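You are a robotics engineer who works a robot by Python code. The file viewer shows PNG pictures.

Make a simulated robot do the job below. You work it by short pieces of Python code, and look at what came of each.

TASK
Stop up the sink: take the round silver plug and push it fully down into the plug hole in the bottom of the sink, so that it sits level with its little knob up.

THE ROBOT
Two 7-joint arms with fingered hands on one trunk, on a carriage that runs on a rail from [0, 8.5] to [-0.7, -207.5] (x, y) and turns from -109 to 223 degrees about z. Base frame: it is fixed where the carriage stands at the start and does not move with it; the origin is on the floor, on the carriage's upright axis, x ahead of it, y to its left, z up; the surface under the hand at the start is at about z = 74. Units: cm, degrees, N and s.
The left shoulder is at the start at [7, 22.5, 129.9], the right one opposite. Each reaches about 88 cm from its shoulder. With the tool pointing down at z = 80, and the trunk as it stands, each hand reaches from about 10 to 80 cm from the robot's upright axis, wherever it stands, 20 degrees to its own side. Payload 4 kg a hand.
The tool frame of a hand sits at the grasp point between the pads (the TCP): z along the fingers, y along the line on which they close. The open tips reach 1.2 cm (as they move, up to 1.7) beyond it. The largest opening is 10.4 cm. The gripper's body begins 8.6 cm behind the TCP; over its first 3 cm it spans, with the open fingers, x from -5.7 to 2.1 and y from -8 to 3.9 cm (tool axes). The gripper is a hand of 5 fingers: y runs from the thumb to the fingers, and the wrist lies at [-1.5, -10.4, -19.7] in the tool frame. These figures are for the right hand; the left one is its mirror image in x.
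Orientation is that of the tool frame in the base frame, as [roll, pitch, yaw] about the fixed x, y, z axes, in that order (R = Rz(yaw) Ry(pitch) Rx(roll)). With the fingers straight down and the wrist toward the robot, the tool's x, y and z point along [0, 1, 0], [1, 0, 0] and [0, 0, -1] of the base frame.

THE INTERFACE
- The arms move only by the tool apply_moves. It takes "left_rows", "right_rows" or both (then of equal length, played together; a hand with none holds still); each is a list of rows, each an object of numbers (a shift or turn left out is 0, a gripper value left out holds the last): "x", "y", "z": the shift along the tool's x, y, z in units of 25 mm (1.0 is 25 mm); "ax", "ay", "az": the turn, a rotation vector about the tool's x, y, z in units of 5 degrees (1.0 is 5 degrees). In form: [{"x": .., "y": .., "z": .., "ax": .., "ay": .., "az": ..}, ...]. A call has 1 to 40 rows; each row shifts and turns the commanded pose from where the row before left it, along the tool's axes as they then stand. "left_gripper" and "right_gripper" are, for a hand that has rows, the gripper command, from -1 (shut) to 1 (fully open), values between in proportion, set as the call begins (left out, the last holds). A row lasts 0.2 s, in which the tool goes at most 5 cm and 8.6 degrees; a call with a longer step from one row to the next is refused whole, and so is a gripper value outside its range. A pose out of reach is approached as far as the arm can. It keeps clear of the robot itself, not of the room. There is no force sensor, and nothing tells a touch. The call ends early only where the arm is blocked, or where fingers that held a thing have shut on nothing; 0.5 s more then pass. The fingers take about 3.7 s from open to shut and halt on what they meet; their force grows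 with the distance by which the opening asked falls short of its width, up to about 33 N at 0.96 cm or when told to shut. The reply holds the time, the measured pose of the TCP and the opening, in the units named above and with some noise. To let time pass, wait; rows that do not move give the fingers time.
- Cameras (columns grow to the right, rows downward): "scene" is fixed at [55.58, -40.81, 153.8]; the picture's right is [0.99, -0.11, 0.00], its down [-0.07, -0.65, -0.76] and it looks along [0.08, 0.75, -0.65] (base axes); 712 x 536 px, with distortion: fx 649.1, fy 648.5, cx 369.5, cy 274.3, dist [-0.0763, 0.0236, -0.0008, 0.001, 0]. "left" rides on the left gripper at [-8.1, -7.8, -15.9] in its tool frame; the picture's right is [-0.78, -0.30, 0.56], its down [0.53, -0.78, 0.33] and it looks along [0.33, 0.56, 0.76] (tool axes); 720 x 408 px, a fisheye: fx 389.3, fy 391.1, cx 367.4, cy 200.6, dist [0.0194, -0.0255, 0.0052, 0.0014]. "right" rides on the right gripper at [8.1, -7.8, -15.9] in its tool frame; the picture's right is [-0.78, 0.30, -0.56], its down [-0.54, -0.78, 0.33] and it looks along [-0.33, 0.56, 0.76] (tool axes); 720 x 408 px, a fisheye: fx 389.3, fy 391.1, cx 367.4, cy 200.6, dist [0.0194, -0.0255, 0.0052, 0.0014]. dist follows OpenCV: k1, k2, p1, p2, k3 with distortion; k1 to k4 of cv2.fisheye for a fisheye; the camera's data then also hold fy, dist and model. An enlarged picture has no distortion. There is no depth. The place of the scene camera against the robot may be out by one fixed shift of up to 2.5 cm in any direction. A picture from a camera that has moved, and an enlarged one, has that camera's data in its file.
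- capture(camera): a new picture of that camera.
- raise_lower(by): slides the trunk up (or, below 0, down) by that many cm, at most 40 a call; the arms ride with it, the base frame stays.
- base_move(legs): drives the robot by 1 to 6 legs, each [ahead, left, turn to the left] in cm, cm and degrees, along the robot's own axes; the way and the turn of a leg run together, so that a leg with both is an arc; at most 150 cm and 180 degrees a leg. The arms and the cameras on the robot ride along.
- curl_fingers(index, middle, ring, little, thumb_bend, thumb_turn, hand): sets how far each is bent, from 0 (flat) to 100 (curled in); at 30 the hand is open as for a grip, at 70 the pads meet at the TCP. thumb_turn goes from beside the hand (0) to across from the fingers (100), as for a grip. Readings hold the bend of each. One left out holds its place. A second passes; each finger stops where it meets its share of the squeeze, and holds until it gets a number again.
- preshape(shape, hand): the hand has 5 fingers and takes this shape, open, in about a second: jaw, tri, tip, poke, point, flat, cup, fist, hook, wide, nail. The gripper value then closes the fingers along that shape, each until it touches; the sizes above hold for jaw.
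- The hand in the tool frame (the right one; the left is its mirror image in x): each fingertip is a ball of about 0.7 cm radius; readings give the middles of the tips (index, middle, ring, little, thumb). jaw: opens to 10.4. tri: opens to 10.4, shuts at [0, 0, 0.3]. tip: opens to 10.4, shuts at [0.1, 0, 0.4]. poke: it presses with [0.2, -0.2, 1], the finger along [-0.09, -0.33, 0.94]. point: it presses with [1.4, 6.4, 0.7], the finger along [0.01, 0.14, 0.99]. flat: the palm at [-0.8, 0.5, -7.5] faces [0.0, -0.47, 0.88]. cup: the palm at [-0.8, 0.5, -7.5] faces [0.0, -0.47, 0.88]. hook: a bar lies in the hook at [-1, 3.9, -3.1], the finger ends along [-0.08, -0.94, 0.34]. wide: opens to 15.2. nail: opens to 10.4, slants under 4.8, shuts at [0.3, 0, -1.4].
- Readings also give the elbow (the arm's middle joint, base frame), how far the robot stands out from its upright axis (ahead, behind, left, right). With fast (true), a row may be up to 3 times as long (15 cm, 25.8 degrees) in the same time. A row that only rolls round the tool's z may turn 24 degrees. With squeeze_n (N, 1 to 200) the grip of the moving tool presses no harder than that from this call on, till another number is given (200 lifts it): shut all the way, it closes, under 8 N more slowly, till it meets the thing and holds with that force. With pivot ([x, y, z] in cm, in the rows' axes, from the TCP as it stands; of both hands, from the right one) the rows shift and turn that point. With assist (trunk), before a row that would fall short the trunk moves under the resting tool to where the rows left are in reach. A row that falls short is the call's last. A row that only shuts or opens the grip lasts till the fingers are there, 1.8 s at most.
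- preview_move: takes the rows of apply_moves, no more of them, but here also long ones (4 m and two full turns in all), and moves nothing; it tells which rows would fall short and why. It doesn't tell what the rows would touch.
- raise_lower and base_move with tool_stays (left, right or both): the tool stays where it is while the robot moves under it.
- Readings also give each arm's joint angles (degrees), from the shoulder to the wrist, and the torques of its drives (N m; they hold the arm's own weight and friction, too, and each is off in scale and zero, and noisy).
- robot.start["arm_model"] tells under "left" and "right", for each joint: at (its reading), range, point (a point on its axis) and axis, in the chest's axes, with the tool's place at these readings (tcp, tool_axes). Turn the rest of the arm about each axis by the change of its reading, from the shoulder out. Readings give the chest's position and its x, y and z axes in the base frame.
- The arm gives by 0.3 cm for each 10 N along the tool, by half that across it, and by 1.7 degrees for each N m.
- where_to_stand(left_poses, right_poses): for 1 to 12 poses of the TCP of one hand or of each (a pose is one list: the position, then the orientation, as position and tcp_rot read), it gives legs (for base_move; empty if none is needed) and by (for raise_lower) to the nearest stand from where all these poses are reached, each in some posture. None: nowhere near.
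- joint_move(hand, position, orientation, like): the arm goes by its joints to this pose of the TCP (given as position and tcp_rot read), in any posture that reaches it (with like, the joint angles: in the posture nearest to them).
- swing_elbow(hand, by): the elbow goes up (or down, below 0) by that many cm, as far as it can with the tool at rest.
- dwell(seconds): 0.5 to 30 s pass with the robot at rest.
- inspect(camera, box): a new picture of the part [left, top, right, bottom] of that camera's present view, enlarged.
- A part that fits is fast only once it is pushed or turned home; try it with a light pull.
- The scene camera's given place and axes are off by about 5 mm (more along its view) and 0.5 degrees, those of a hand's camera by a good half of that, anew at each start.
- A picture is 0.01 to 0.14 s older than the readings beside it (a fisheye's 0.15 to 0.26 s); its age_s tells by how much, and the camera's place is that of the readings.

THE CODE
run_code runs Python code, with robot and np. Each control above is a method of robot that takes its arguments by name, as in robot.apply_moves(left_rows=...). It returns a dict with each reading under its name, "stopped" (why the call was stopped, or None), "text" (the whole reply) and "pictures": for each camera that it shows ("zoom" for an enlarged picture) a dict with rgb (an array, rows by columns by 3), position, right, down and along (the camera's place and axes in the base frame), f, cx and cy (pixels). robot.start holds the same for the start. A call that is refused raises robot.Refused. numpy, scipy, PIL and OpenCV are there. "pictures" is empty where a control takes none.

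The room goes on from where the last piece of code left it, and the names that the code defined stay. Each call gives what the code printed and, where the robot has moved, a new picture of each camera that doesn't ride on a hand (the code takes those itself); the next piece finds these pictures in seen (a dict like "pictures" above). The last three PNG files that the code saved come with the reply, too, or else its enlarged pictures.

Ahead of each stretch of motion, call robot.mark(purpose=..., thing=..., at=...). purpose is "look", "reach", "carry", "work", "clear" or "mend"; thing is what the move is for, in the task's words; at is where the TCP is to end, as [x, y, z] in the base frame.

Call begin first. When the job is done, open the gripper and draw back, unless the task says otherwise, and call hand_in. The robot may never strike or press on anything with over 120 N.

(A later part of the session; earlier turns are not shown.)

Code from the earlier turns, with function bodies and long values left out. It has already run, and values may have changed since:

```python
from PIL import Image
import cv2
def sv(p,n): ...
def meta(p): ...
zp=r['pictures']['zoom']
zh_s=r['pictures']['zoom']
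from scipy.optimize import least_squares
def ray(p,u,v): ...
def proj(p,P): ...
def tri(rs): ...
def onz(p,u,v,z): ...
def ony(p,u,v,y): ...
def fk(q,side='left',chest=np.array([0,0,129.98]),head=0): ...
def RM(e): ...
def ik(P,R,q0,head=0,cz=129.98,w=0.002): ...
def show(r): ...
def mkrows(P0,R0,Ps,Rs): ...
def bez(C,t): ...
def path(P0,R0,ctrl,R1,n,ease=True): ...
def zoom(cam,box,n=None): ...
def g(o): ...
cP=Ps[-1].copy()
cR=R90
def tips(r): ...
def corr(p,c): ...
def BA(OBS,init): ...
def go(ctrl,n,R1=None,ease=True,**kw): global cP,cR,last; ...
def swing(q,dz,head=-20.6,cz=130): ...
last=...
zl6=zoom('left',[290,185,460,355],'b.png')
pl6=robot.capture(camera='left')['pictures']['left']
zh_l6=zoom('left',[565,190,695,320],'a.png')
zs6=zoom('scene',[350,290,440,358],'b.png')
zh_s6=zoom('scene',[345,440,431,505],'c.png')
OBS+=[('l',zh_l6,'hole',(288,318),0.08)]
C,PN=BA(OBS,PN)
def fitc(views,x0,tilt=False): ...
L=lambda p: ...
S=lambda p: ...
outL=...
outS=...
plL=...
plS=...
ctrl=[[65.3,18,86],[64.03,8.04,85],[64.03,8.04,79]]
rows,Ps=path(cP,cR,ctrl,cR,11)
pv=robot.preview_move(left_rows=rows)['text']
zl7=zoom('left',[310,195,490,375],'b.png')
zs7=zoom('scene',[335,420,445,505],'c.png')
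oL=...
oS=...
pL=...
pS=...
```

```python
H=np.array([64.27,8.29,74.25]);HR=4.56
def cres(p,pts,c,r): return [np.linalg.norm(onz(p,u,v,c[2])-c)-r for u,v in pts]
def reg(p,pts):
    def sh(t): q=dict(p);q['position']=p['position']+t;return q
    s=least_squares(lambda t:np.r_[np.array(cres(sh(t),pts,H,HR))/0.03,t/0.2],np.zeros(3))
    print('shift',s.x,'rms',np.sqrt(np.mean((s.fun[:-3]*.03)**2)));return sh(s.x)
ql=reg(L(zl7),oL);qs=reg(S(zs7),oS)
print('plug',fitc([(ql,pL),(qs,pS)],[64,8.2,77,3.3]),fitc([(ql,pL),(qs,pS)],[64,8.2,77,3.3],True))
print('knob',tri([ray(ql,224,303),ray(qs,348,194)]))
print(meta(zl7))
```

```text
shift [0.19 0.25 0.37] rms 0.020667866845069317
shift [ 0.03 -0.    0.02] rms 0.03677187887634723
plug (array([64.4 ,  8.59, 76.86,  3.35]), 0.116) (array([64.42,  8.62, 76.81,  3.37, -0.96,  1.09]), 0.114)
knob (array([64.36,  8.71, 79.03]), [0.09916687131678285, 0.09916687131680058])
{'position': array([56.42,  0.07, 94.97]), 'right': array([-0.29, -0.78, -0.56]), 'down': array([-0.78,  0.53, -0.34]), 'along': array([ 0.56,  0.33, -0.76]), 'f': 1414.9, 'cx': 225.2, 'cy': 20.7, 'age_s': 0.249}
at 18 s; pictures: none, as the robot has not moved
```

```python
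def fit1(p,pts,z):
    s=least_squares(lambda x:cres(p,pts,np.array([x[0],x[1],z]),x[2]),list(onz(p,*np.mean(pts,0),z)[:2])+[3.5]);return s.x,round(float(np.std(s.fun)),3)
for z in (74.0,74.25,74.5): print('hole',z,fit1(L(zl7),oL,z),fit1(S(zs7),oS,z),fit1(L(zh_l6),outL,z),fit1(S(zh_s6),outS,z))
for z in (76.6,76.8,77.0,77.2): print('plug',z,fit1(L(zl7),pL,z),fit1(S(zs7),pS,z))
for z in (89.3,89.5): print('plug6',z,fit1(L(zl6),plL,z),fit1(S(zs6),plS,z))
def ov(p,sets,n):
    im=p['rgb'].copy()
    for pts in sets:
        for u,v in pts: cv2.circle(im,(int(round(u)),int(round(v))),2,(255,0,0),-1)
    Image.fromarray(im).save(n)
ov(zl7,[oL,pL],'a.png');ov(zs7,[oS,pS],'b.png')
```

```text
hole 74.0 (array([64.03,  7.99,  4.53]), 0.02) (array([64.27,  8.43,  4.57]), 0.037) (array([64.31,  8.24,  4.57]), 0.034) (array([64.29,  8.45,  4.59]), 0.022)
hole 74.25 (array([63.94,  7.89,  4.48]), 0.02) (array([64.24,  8.28,  4.56]), 0.037) (array([64.27,  8.28,  4.54]), 0.034) (array([64.26,  8.29,  4.58]), 0.022)
hole 74.5 (array([63.85,  7.8 ,  4.42]), 0.02) (array([64.22,  8.12,  4.54]), 0.037) (array([64.23,  8.32,  4.5 ]), 0.034) (array([64.24,  8.13,  4.56]), 0.022)
plug 76.6 (array([64.24,  8.42,  3.37]), 0.043) (array([64.32,  8.6 ,  3.36]), 0.029)
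plug 76.8 (array([64.16,  8.33,  3.33]), 0.043) (array([64.3 ,  8.47,  3.35]), 0.029)
plug 77.0 (array([64.07,  8.24,  3.3 ]), 0.042) (array([64.28,  8.34,  3.34]), 0.029)
plug 77.2 (array([63.98,  8.14,  3.26]), 0.042) (array([64.26,  8.21,  3.33]), 0.029)
plug6 89.3 (array([66.79, 21.79,  3.32]), 0.033) (array([66.78, 21.92,  3.33]), 0.052)
plug6 89.5 (array([66.7 , 21.7 ,  3.28]), 0.033) (array([66.75, 21.73,  3.32]), 0.052)
at 18 s; pictures: a.png, b.png
```

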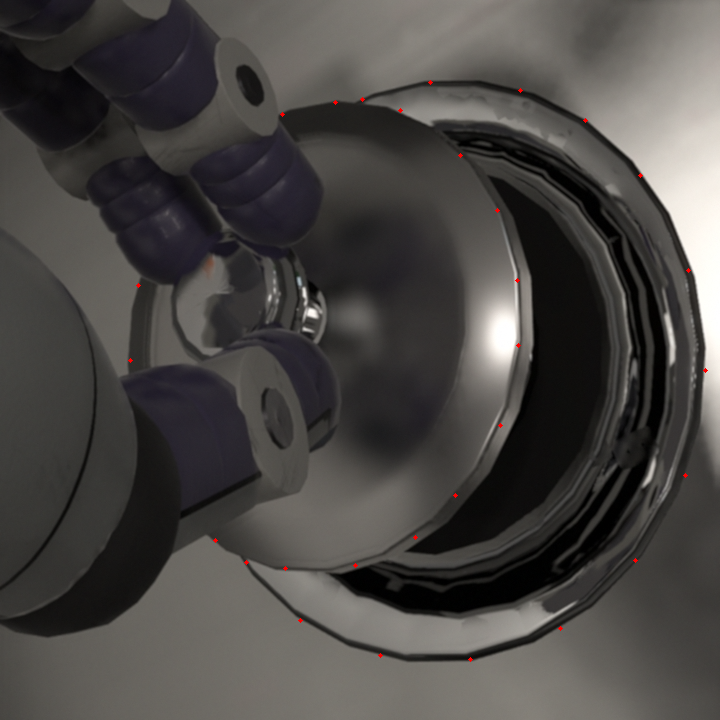

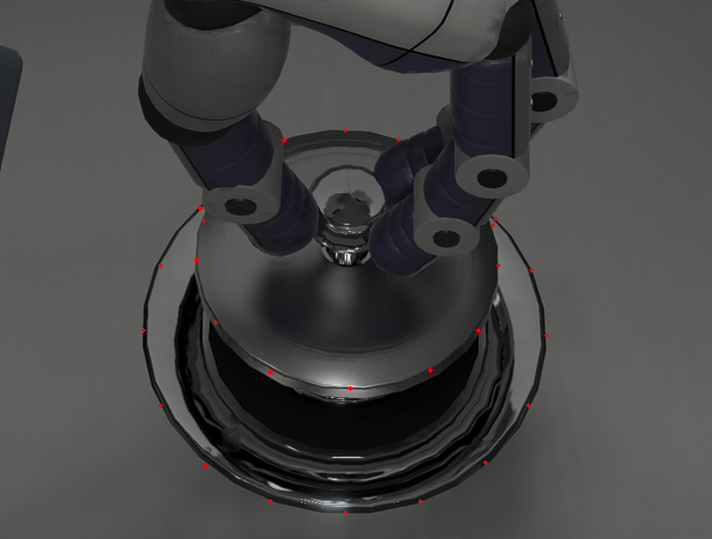

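```python
robot.mark(purpose='carry',thing='round silver plug',at=[64.1,8.1,77.1])
r=go([[64.01,7.98,77.1]],4)
zl8=zoom('left',[300,195,480,375],'b.png')
zs8=zoom('scene',[345,440,431,505],'c.png')
```

```text
stopped None
time_s 19.2
left_position [64.14, 8.0, 77.17]
left_tcp_rot [179.8, 0.0, 90.1]
left_finger_gap 1.19
left_bend [67.0, 64.0, 100.0, 100.0, 66.0, 100.0]
left_fingertips [[-0.79, 1.05, 0.44], [0.83, 1.47, 0.37], [2.43, -0.37, -6.63], [3.67, -0.59, -7.14], [0.09, -1.32, 0.36]]
left_joint angles [12.5, 11.4, -8.5, 66.0, -7.1, -44.4, 34.2]
left_joint torques [11.39, 2.37, 1.54, 6.88, -0.12, 0.84, -0.15]
left_elbow [25.31, 21.29, 105.85]
chest position [0.04, 0.01, 137.9]
robot x, y, heading [0.1, 0.01, -20.6]
at 19 s; pictures: scene, b.png, c.png
```

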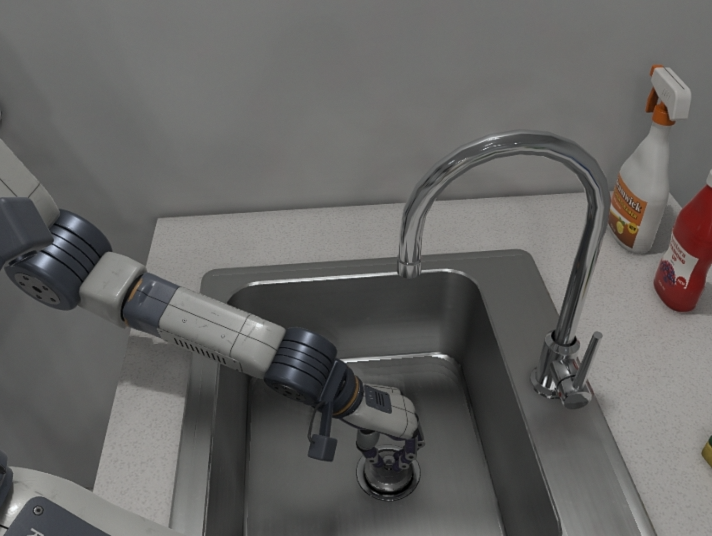

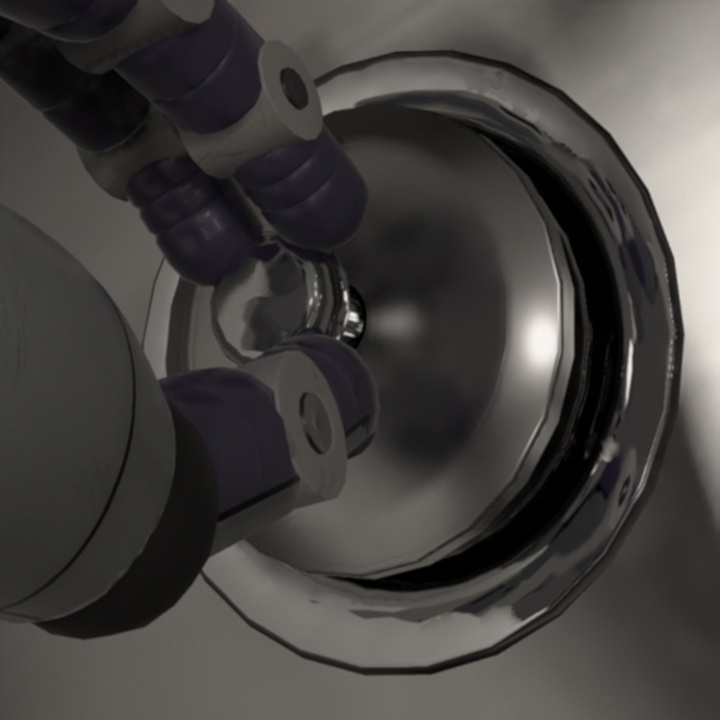

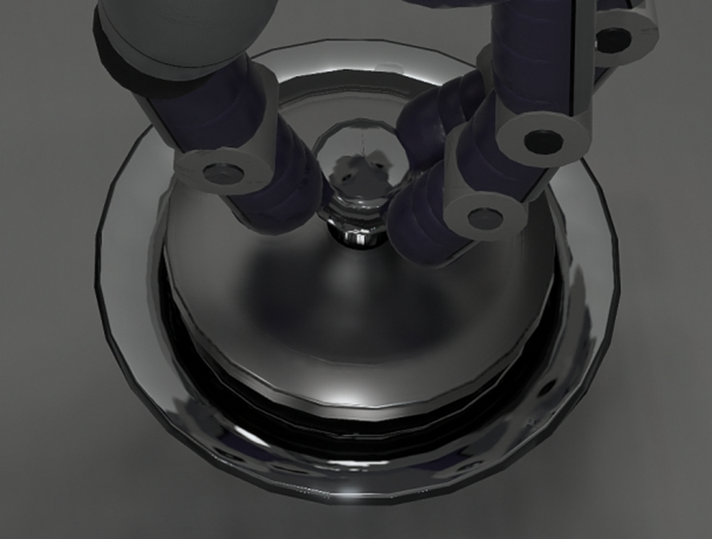

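```python
r8=last
oL8=[(318,77),(395,52),(455,51),(510,65),(565,95),(612,140),(650,200),(675,268),(684,340),(677,415),(655,490),(615,560),(560,617),(495,656),(430,673),(365,673),(300,655),(245,622),(202,574),(143,345),(152,295),(164,260)]
pL8=[(330,113),(378,105),(440,114),(495,150),(535,205),(558,275),(562,340),(545,420),(503,492),(455,543),(395,570),(325,573),(262,550),(166,365),(172,300)]
pS8=[(283,108),(340,91),(400,93),(550,215),(554,260),(535,325),(480,380),(420,401),(360,407),(295,397),(225,360),(180,305),(165,245),(175,185)]
for z in (73.85,74.25): print('hole',z,fit1(L(zl8),oL8,z),fit1(S(zs8),outS,z))
for z in (74.8,75,75.2,75.4): print('plug',z,fit1(L(zl8),pL8,z),fit1(S(zs8),pS8,z))
def force(r,ref):
    q=np.array(r['left_joint angles']);ch=np.array(r['chest position']);J=[]
    for i in range(7):
        dq=np.zeros(7);dq[i]=0.01
        J.append((fk(q+dq,chest=ch,head=-20.6)[0]-fk(q,chest=ch,head=-20.6)[0])/100/np.radians(0.01))
    w=1/np.array([.6,.5,.3,.3,.1,.1,.05])
    return np.linalg.lstsq(np.array(J)*w[:,None],(np.array(r['left_joint torques'])-ref['left_joint torques'])*w,rcond=None)[0]
```

```text
hole 73.85 (array([64.23,  8.35,  4.62]), 0.016) (array([64.3 ,  8.54,  4.6 ]), 0.022)
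hole 74.25 (array([64.07,  8.17,  4.52]), 0.015) (array([64.26,  8.29,  4.58]), 0.022)
plug 74.8 (array([64.28,  8.37,  3.37]), 0.024) (array([64.3 ,  8.3 ,  3.24]), 0.119)
plug 75 (array([64.19,  8.28,  3.33]), 0.023) (array([64.28,  8.17,  3.23]), 0.119)
plug 75.2 (array([64.11,  8.18,  3.3 ]), 0.023) (array([64.26,  8.04,  3.22]), 0.119)
plug 75.4 (array([64.02,  8.09,  3.26]), 0.023) (array([64.24,  7.92,  3.22]), 0.118)
at 19 s; pictures: none, as the robot has not moved
```

```python
robot.mark(purpose='work',thing='round silver plug',at=[64.1,8.0,76.2])
r=go([[63.98,7.98,76.1]],5,ease=False); r9=r
print('F',force(r,r8))
zl9=zoom('left',[300,195,480,375],'b.png')
zs9=zoom('scene',[345,440,431,505],'c.png')
```

```text
stopped None
time_s 20.5
left_position [64.17, 8.09, 76.62]
left_tcp_rot [179.5, 0.1, 90.4]
left_finger_gap 1.2
left_bend [68.0, 64.0, 100.0, 100.0, 66.0, 100.0]
left_fingertips [[-0.91, 1.18, 0.33], [0.74, 1.54, 0.29], [2.43, -0.37, -6.63], [3.67, -0.59, -7.14], [0.09, -1.32, 0.36]]
left_joint angles [13.3, 13.6, -12.6, 64.5, -6.5, -43.3, 38.4]
left_joint torques [7.39, 1.0, 1.0, 4.27, 0.12, 0.31, -0.07]
left_elbow [26.18, 22.38, 105.93]
chest position [-0.1, 0.03, 137.88]
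robot x, y, heading [0.1, 0.01, -20.6]
F [ 0.75 -0.79 -7.84]
at 20 s; pictures: scene, b.png, c.png
```

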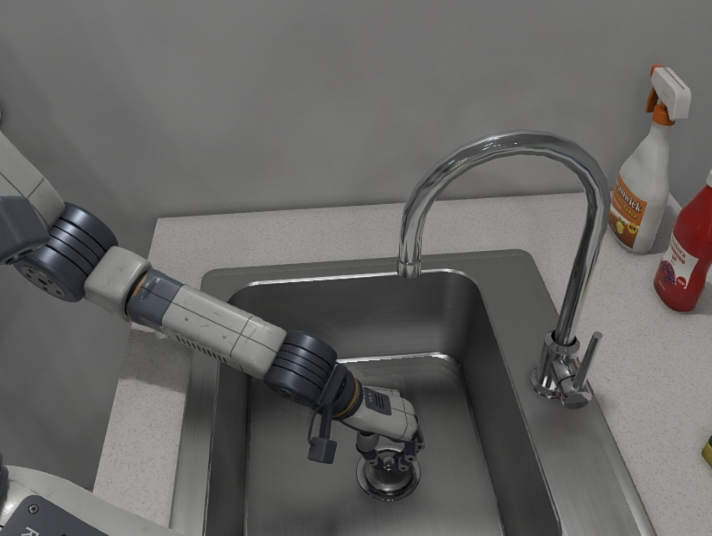

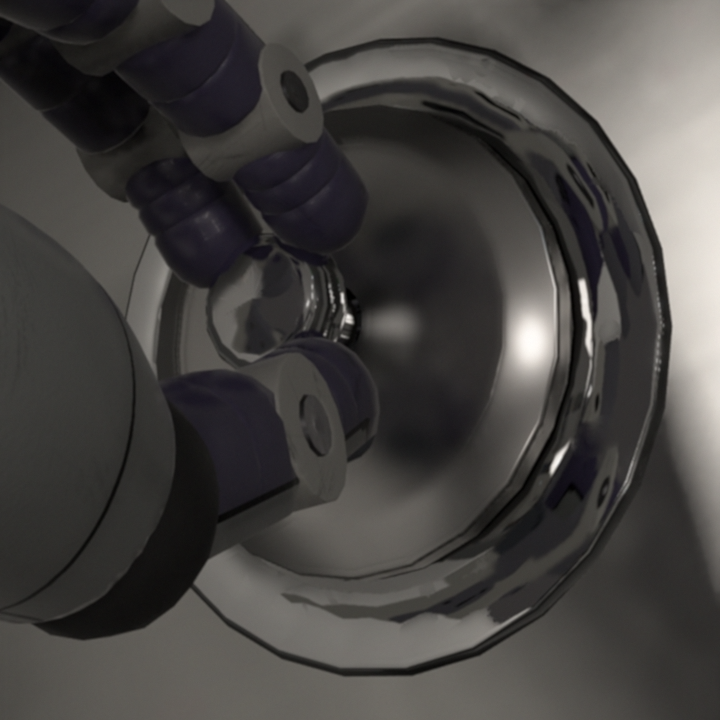

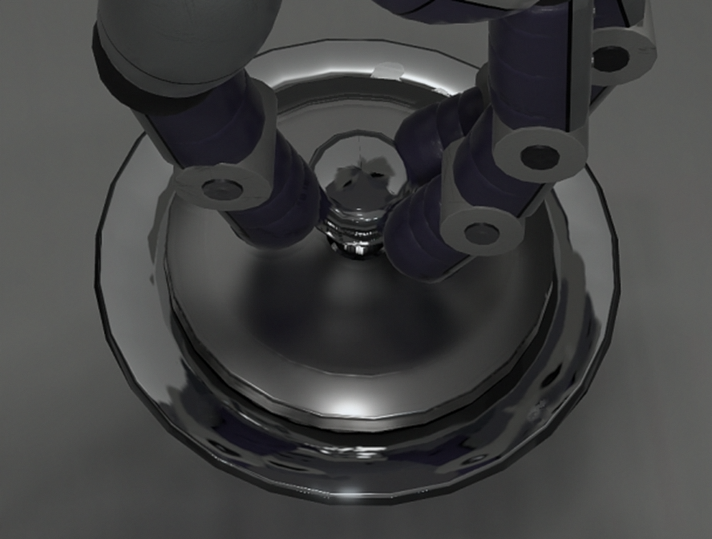

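```python
robot.mark(purpose='work',thing='round silver plug',at=[64.1,8.0,76.2])
r=go([[63.96,7.98,75.3]],4,ease=False,squeeze_n=25); r10=r
print('F',force(r,r8))
zl10=zoom('left',[300,195,480,375],'b.png')
zs10=zoom('scene',[345,440,431,505],'c.png')
```

```text
stopped None
time_s 21.4
left_position [64.23, 7.95, 76.27]
left_tcp_rot [179.2, 0.2, 90.1]
left_finger_gap 1.16
left_bend [70.0, 65.0, 100.0, 100.0, 66.0, 100.0]
left_fingertips [[-0.87, 0.83, 0.36], [0.86, 1.51, 0.31], [2.43, -0.37, -6.63], [3.67, -0.59, -7.14], [0.04, -1.21, 0.21]]
left_joint angles [13.5, 13.3, -12.7, 63.3, -6.9, -42.1, 38.6]
left_joint torques [5.11, 2.06, 0.65, 1.39, -0.05, -0.27, -0.18]
left_elbow [26.02, 22.08, 106.45]
chest position [-0.28, -0.2, 137.95]
robot x, y, heading [0.1, 0.01, -20.7]
F [  2.95   0.55 -15.47]
at 21 s; pictures: scene, b.png, c.png
```

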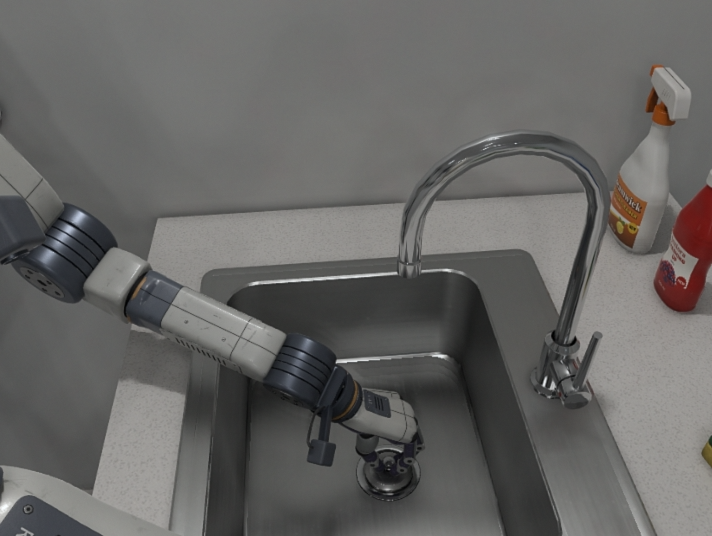

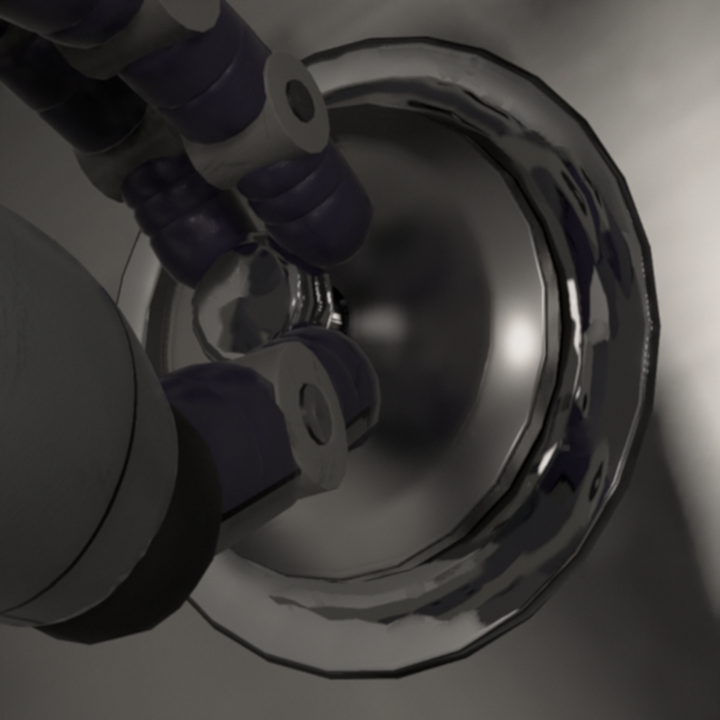

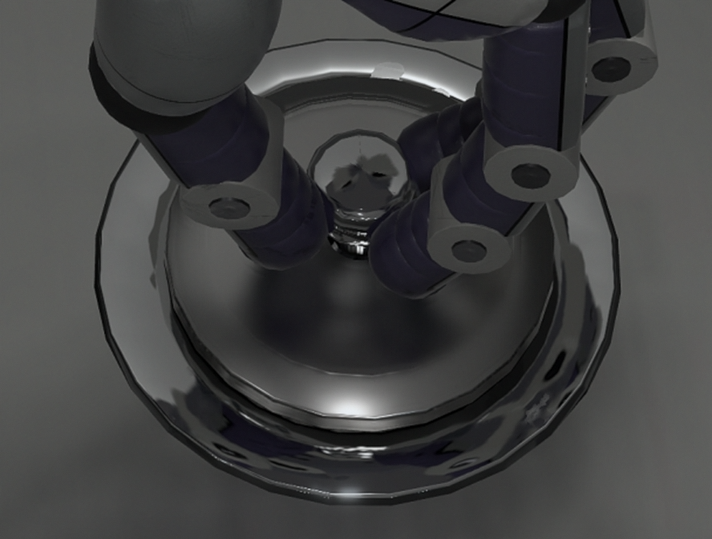

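```python
oL10=[(305,60),(365,39),(428,37),(485,51),(540,80),(587,125),(626,184),(652,252),(661,326),(655,405),(634,482),(598,555),(545,613),(478,657),(408,677),(340,678),(278,660),(226,630),(189,598),(117,305),(125,268),(139,236)]
pL10=[(330,110),(365,104),(425,114),(478,149),(520,206),(543,278),(546,345),(528,425),(487,498),(435,548),(375,574),(315,577),(255,560),(146,360),(153,305),(163,270)]
pS10=[(283,112),(335,97),(385,96),(430,108),(549,225),(554,268),(535,335),(485,388),(430,411),(365,419),(298,410),(228,374),(183,320),(166,255),(174,205)]
ql=reg(L(zl10),oL10);qs=S(zs10)
print('plug',fitc([(ql,pL10),(qs,pS10)],[64,8.2,75,3.3]),fitc([(ql,pL10),(qs,pS10)],[64,8.2,75,3.3],True))
print('knob',tri([ray(ql,241,305),ray(qs,359,169)]), ony(qs,359,169,8.29))
for z in (74.5,74.7,74.9,75.1): print('plug',z,fit1(ql,pL10,z),fit1(qs,pS10,z))
# plug at its first place
print('first: rim',fit1(S(zp),[(177,265),(192,310),(232,348),(290,373),(350,383),(415,378),(468,355),(498,320),(505,290),(490,245),(440,200),(270,172),(215,190),(185,225)],92.0))
print('first: bottom edge',[np.linalg.norm(onz(S(zp),u,v,91.7)[:2]-[85.82,27.58]) for u,v in[(200,332),(240,363),(295,386),(355,396),(415,389),(465,367)]])
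zoom('left',[385,235,480,330],'a.png');zoom('scene',[360,470,416,505],'b.png');ov(zs10,[pS10],'c.png')
```

```text
shift [0.   0.19 0.15] rms 0.03851173012852584
plug (array([64.32,  8.32, 74.63,  3.3 ]), 0.099) (array([64.35,  8.39, 74.53,  3.33, -2.09,  2.05]), 0.093)
knob (array([64.27,  8.49, 76.83]), [0.0012661268710927787, 0.0012661268711021284]) [64.24  8.29 77.13]
plug 74.5 (array([64.41,  8.5 ,  3.37]), 0.02) (array([64.31,  8.31,  3.27]), 0.08)
plug 74.7 (array([64.32,  8.4 ,  3.33]), 0.019) (array([64.29,  8.18,  3.26]), 0.079)
plug 74.9 (array([64.23,  8.31,  3.29]), 0.019) (array([64.27,  8.05,  3.25]), 0.079)
plug 75.1 (array([64.13,  8.21,  3.25]), 0.019) (array([64.25,  7.93,  3.25]), 0.079)
first: rim (array([85.8 , 27.53,  3.44]), 0.046)
first: bottom edge [np.float64(3.494756108209968), np.float64(3.520509498567301), np.float64(3.541953504345649), np.float64(3.5573273258088816), np.float64(3.490324432021221), np.float64(3.4412430529380704)]
at 21 s; pictures: a.png, b.png, c.png
```

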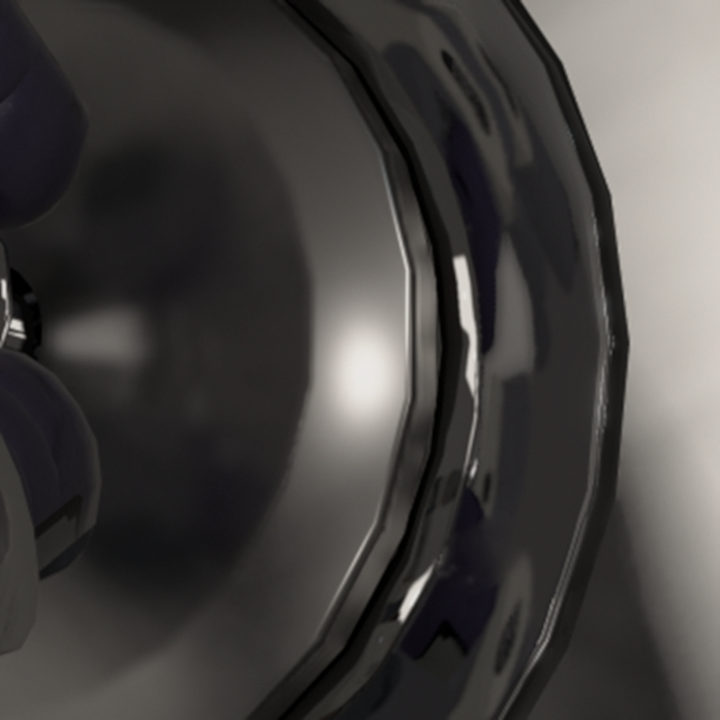

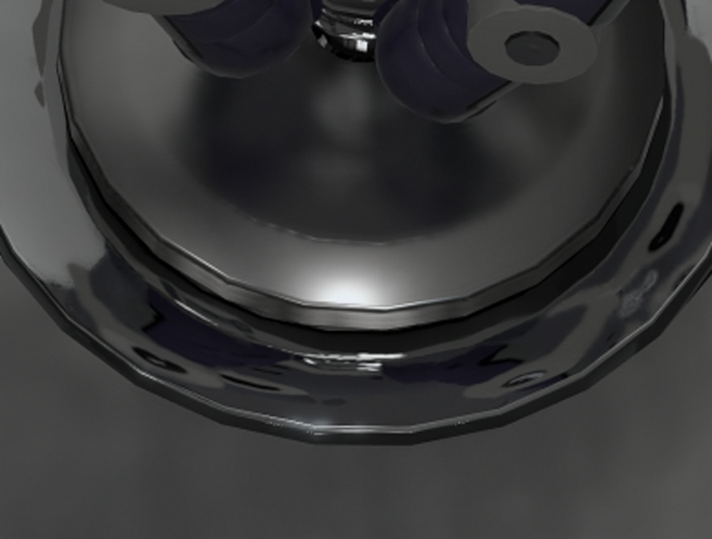

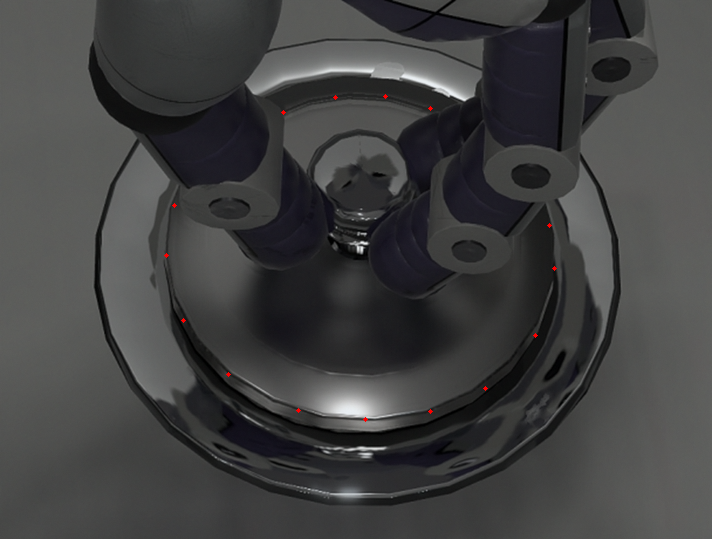

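```python
robot.mark(purpose='work',thing='round silver plug',at=[64.1,8.0,75.8])
r=go([[63.9,8.0,74.0]],5,ease=False); r11=r
print('F',force(r,r8))
zl11=zoom('left',[300,195,480,375],'b.png')
zs11=zoom('scene',[345,440,431,505],'c.png')
```

```text
stopped None
time_s 22.7
left_position [64.1, 7.87, 75.67]
left_tcp_rot [179.5, 0.6, 89.9]
left_finger_gap 1.05
left_bend [72.0, 65.0, 100.0, 100.0, 67.0, 100.0]
left_fingertips [[-0.71, 0.3, 0.04], [1.11, 1.48, 0.33], [2.43, -0.37, -6.63], [3.67, -0.59, -7.14], [-0.03, -0.8, 0.04]]
left_joint angles [14.3, 13.1, -12.8, 60.8, -6.1, -40.5, 38.2]
left_joint torques [2.26, 0.78, -0.33, -2.37, 0.23, -0.4, -0.25]
left_elbow [26.43, 21.87, 106.39]
chest position [-0.65, 0.08, 137.99]
robot x, y, heading [0.1, 0.01, -20.6]
F [  8.92  -1.77 -30.16]
at 23 s; pictures: scene, b.png, c.png
```

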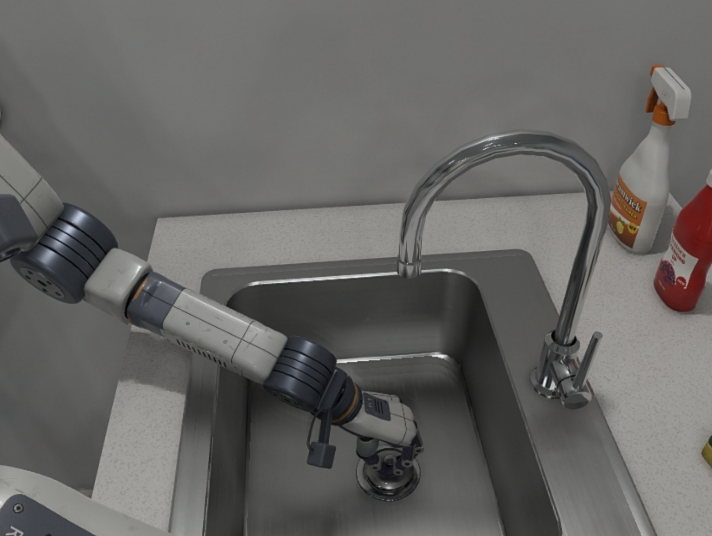

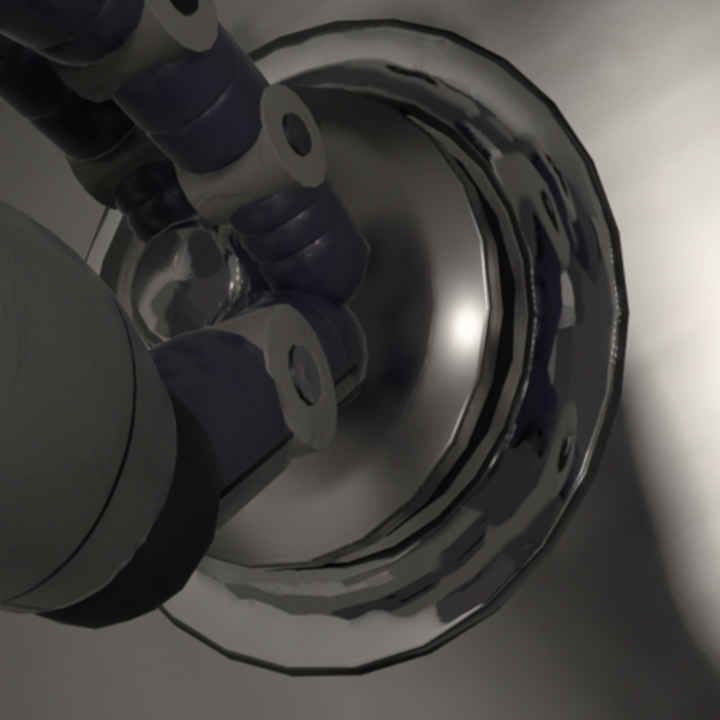

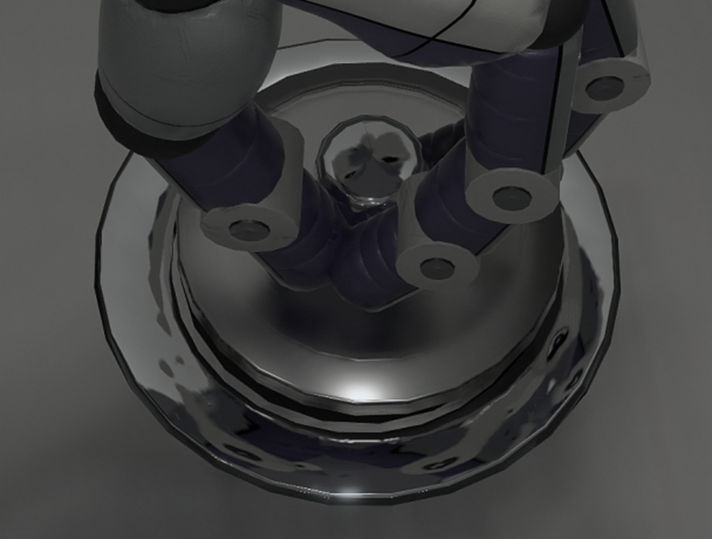

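```python
def enh(p,n,gam=0.55,sc=1.5):
    im=(255*(p['rgb']/255.)**gam).astype(np.uint8)
    Image.fromarray(cv2.resize(im,None,fx=sc,fy=sc,interpolation=cv2.INTER_CUBIC)).save(n)
enh(zs9,'a.png',sc=2);enh(zs11,'b.png',sc=2);enh(zh_s,'c.png',sc=2)
```

```text
at 23 s; pictures: a.png, b.png, c.png
```

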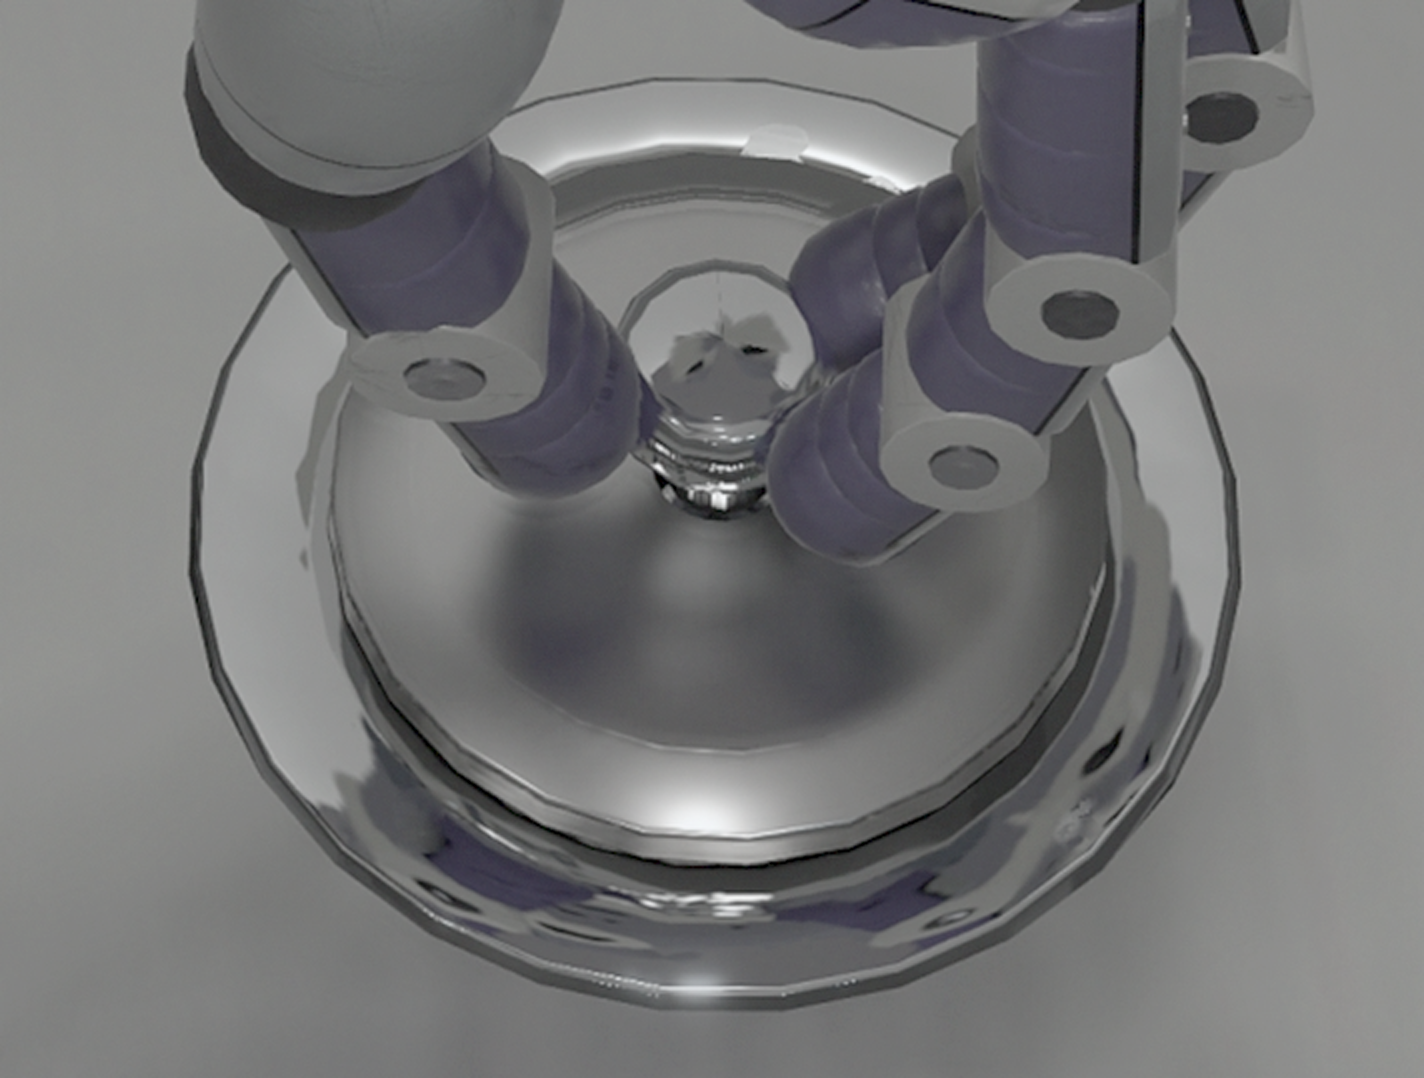

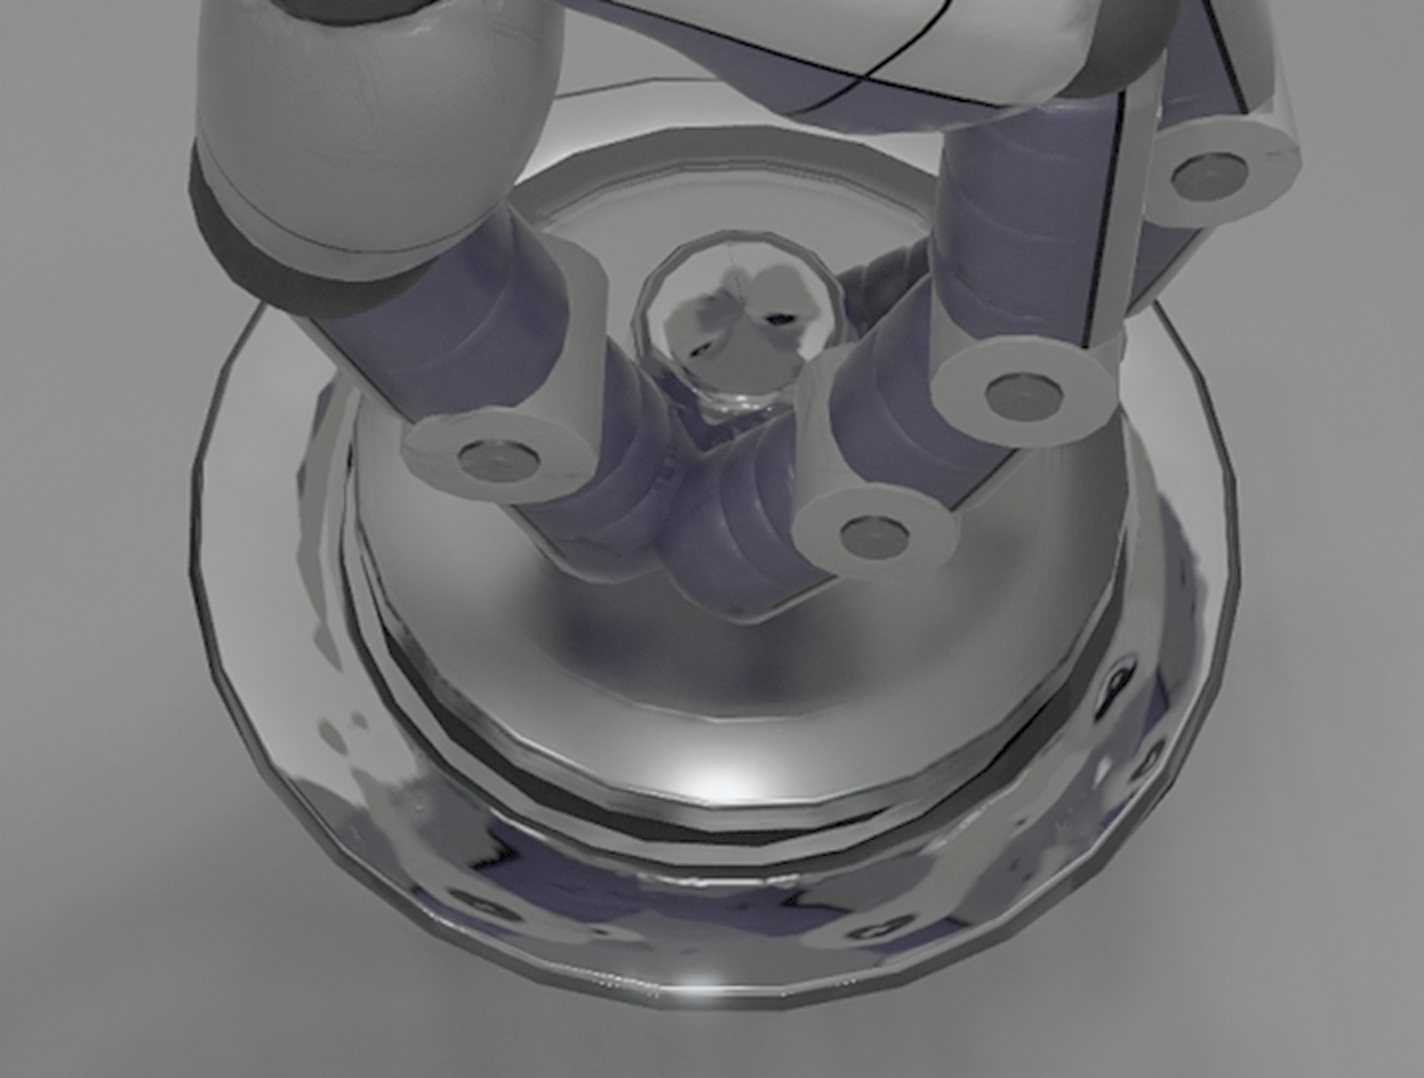

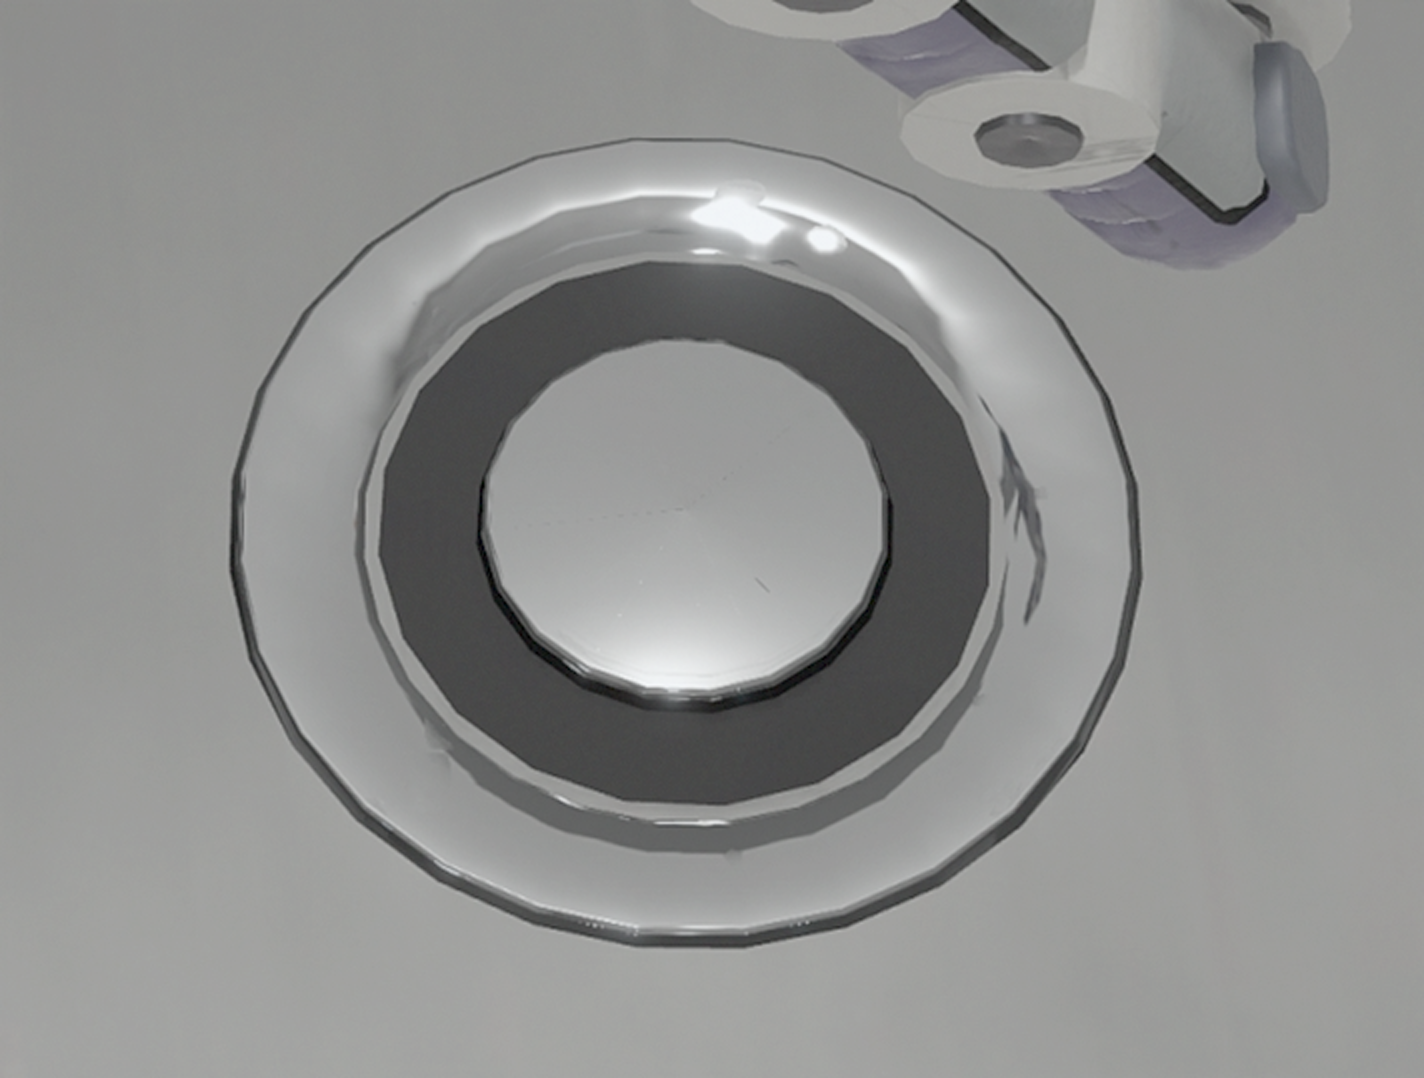

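```python
robot.mark(purpose='mend',thing='round silver plug',at=[63.85,7.45,75.7])
r=go([[63.55,7.5,74.2]],4,ease=False); r12=r
print('F',force(r,r8))
zl12=zoom('left',[290,190,470,370],'b.png')
zs12=zoom('scene',[345,440,431,505]);enh(zs12,'c.png',sc=2)
```

```text
stopped None
time_s 23.6
left_position [64.1, 7.91, 75.76]
left_tcp_rot [179.4, 0.3, 90.0]
left_finger_gap 1.06
left_bend [72.0, 65.0, 100.0, 100.0, 67.0, 100.0]
left_fingertips [[-0.71, 0.3, 0.04], [1.11, 1.48, 0.33], [2.43, -0.37, -6.63], [3.67, -0.59, -7.14], [-0.03, -0.8, 0.04]]
left_joint angles [14.1, 12.8, -12.7, 61.3, -7.0, -41.0, 38.6]
left_joint torques [1.26, -4.32, -2.55, -1.17, 1.2, -0.27, -0.04]
left_elbow [26.27, 21.67, 105.79]
chest position [-0.42, 0.09, 137.88]
robot x, y, heading [0.1, 0.01, -20.6]
F [  3.25  -6.92 -27.19]
at 24 s; pictures: scene, b.png, c.png
```

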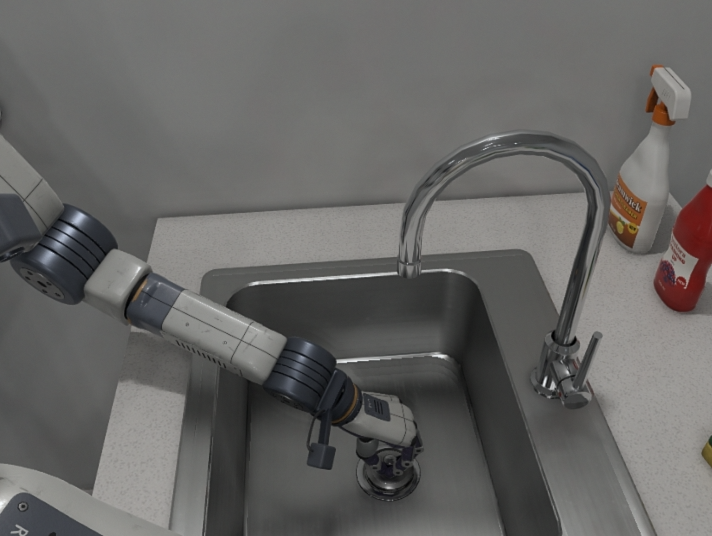

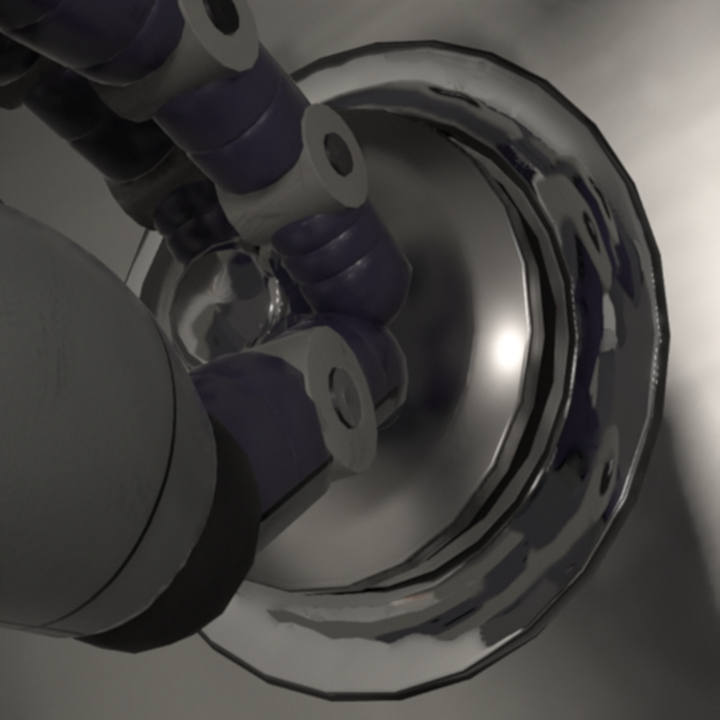

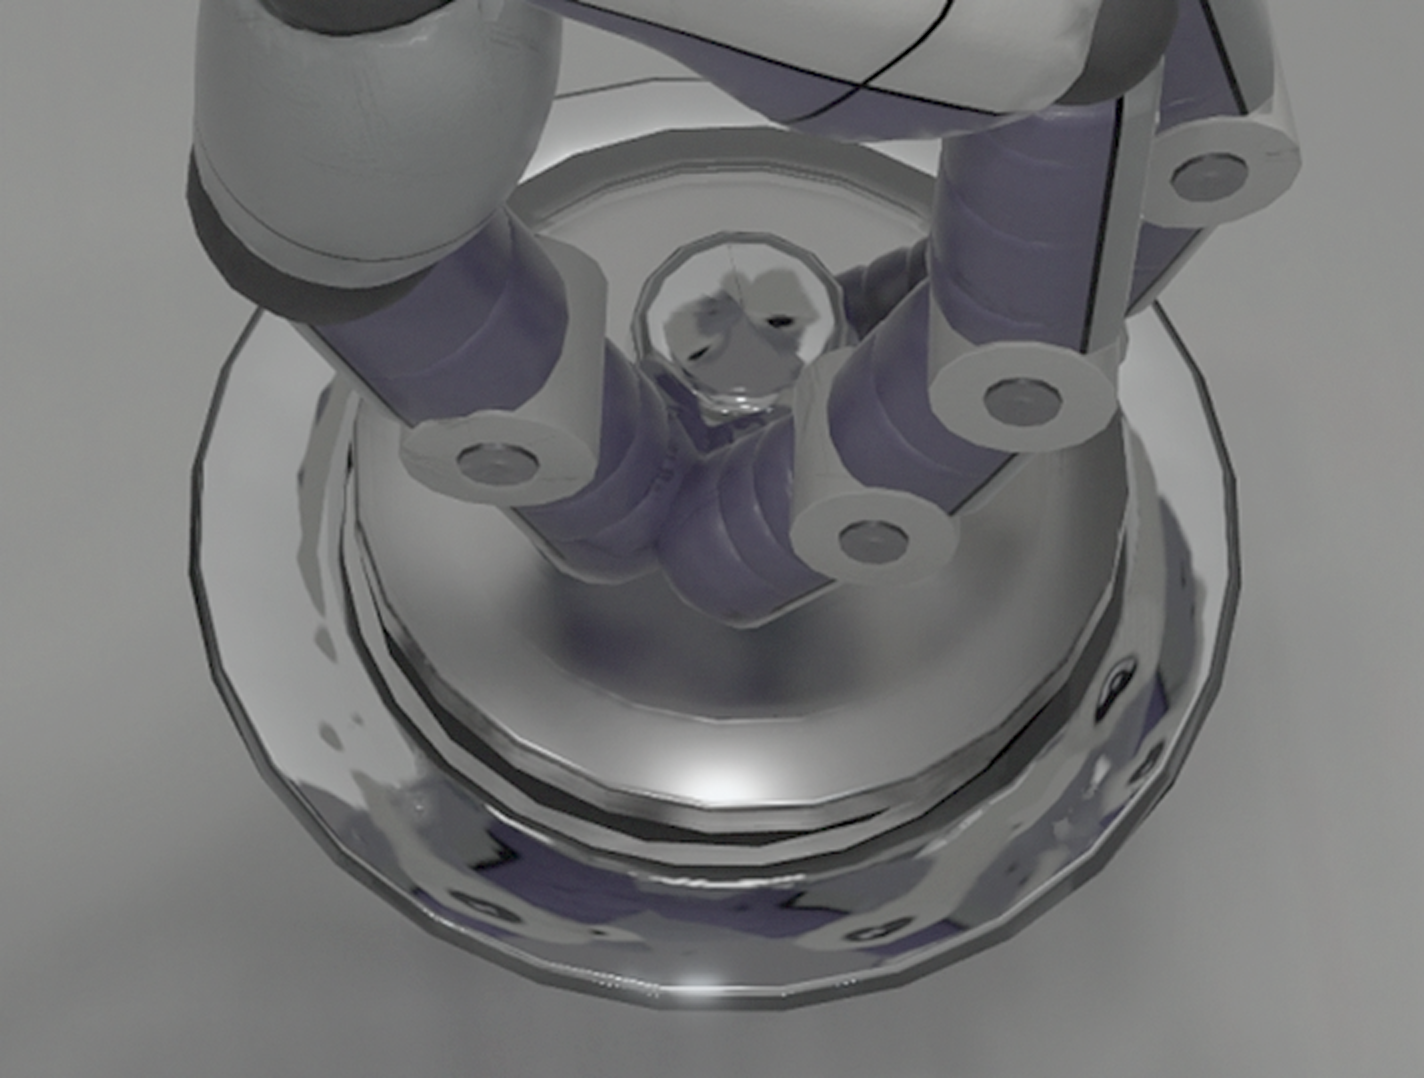

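```python
def goP(Ps,**kw):
    global cP,last
    Ps=np.array(Ps,float)
    r=robot.apply_moves(left_rows=mkrows(cP,cR,Ps,[cR]*len(Ps)),**kw);last=r;cP=Ps[-1].copy();show(r);return r
robot.mark(purpose='mend',thing='round silver plug',at=[64.4,8.7,76.85])
r=goP([[63.8,7.7,75.2],[63.95,7.85,75.9],[64.0,7.95,76.1],[64.08,8.1,76.25],[64.16,8.3,76.4],[64.25,8.5,76.6],[64.3,8.66,76.8]],left_gripper=g(3.4))
print('F',force(r,r8))
zl13=zoom('left',[290,185,460,355],'b.png')
zs13=zoom('scene',[345,440,431,505]);enh(zs13,'c.png',sc=2)
```

```text
stopped None
time_s 25.9
left_position [64.43, 8.73, 76.75]
left_tcp_rot [179.8, 0.1, 90.1]
left_finger_gap 3.62
left_bend [56.0, 57.0, 95.0, 96.0, 56.0, 100.0]
left_fingertips [[-0.9, 2.51, 0.44], [0.93, 2.49, 0.45], [2.45, -0.69, -5.49], [3.58, -0.79, -6.17], [-0.03, -2.51, 0.28]]
left_joint angles [13.1, 14.2, -12.1, 65.1, -5.3, -43.8, 37.2]
left_joint torques [10.89, 2.45, 1.63, 6.65, -0.32, 0.71, -0.07]
left_elbow [25.82, 22.66, 105.81]
chest position [-0.09, 0.04, 137.84]
robot x, y, heading [0.1, 0.01, -20.6]
F [ 0.24  0.54 -0.52]
at 26 s; pictures: scene, b.png, c.png
```

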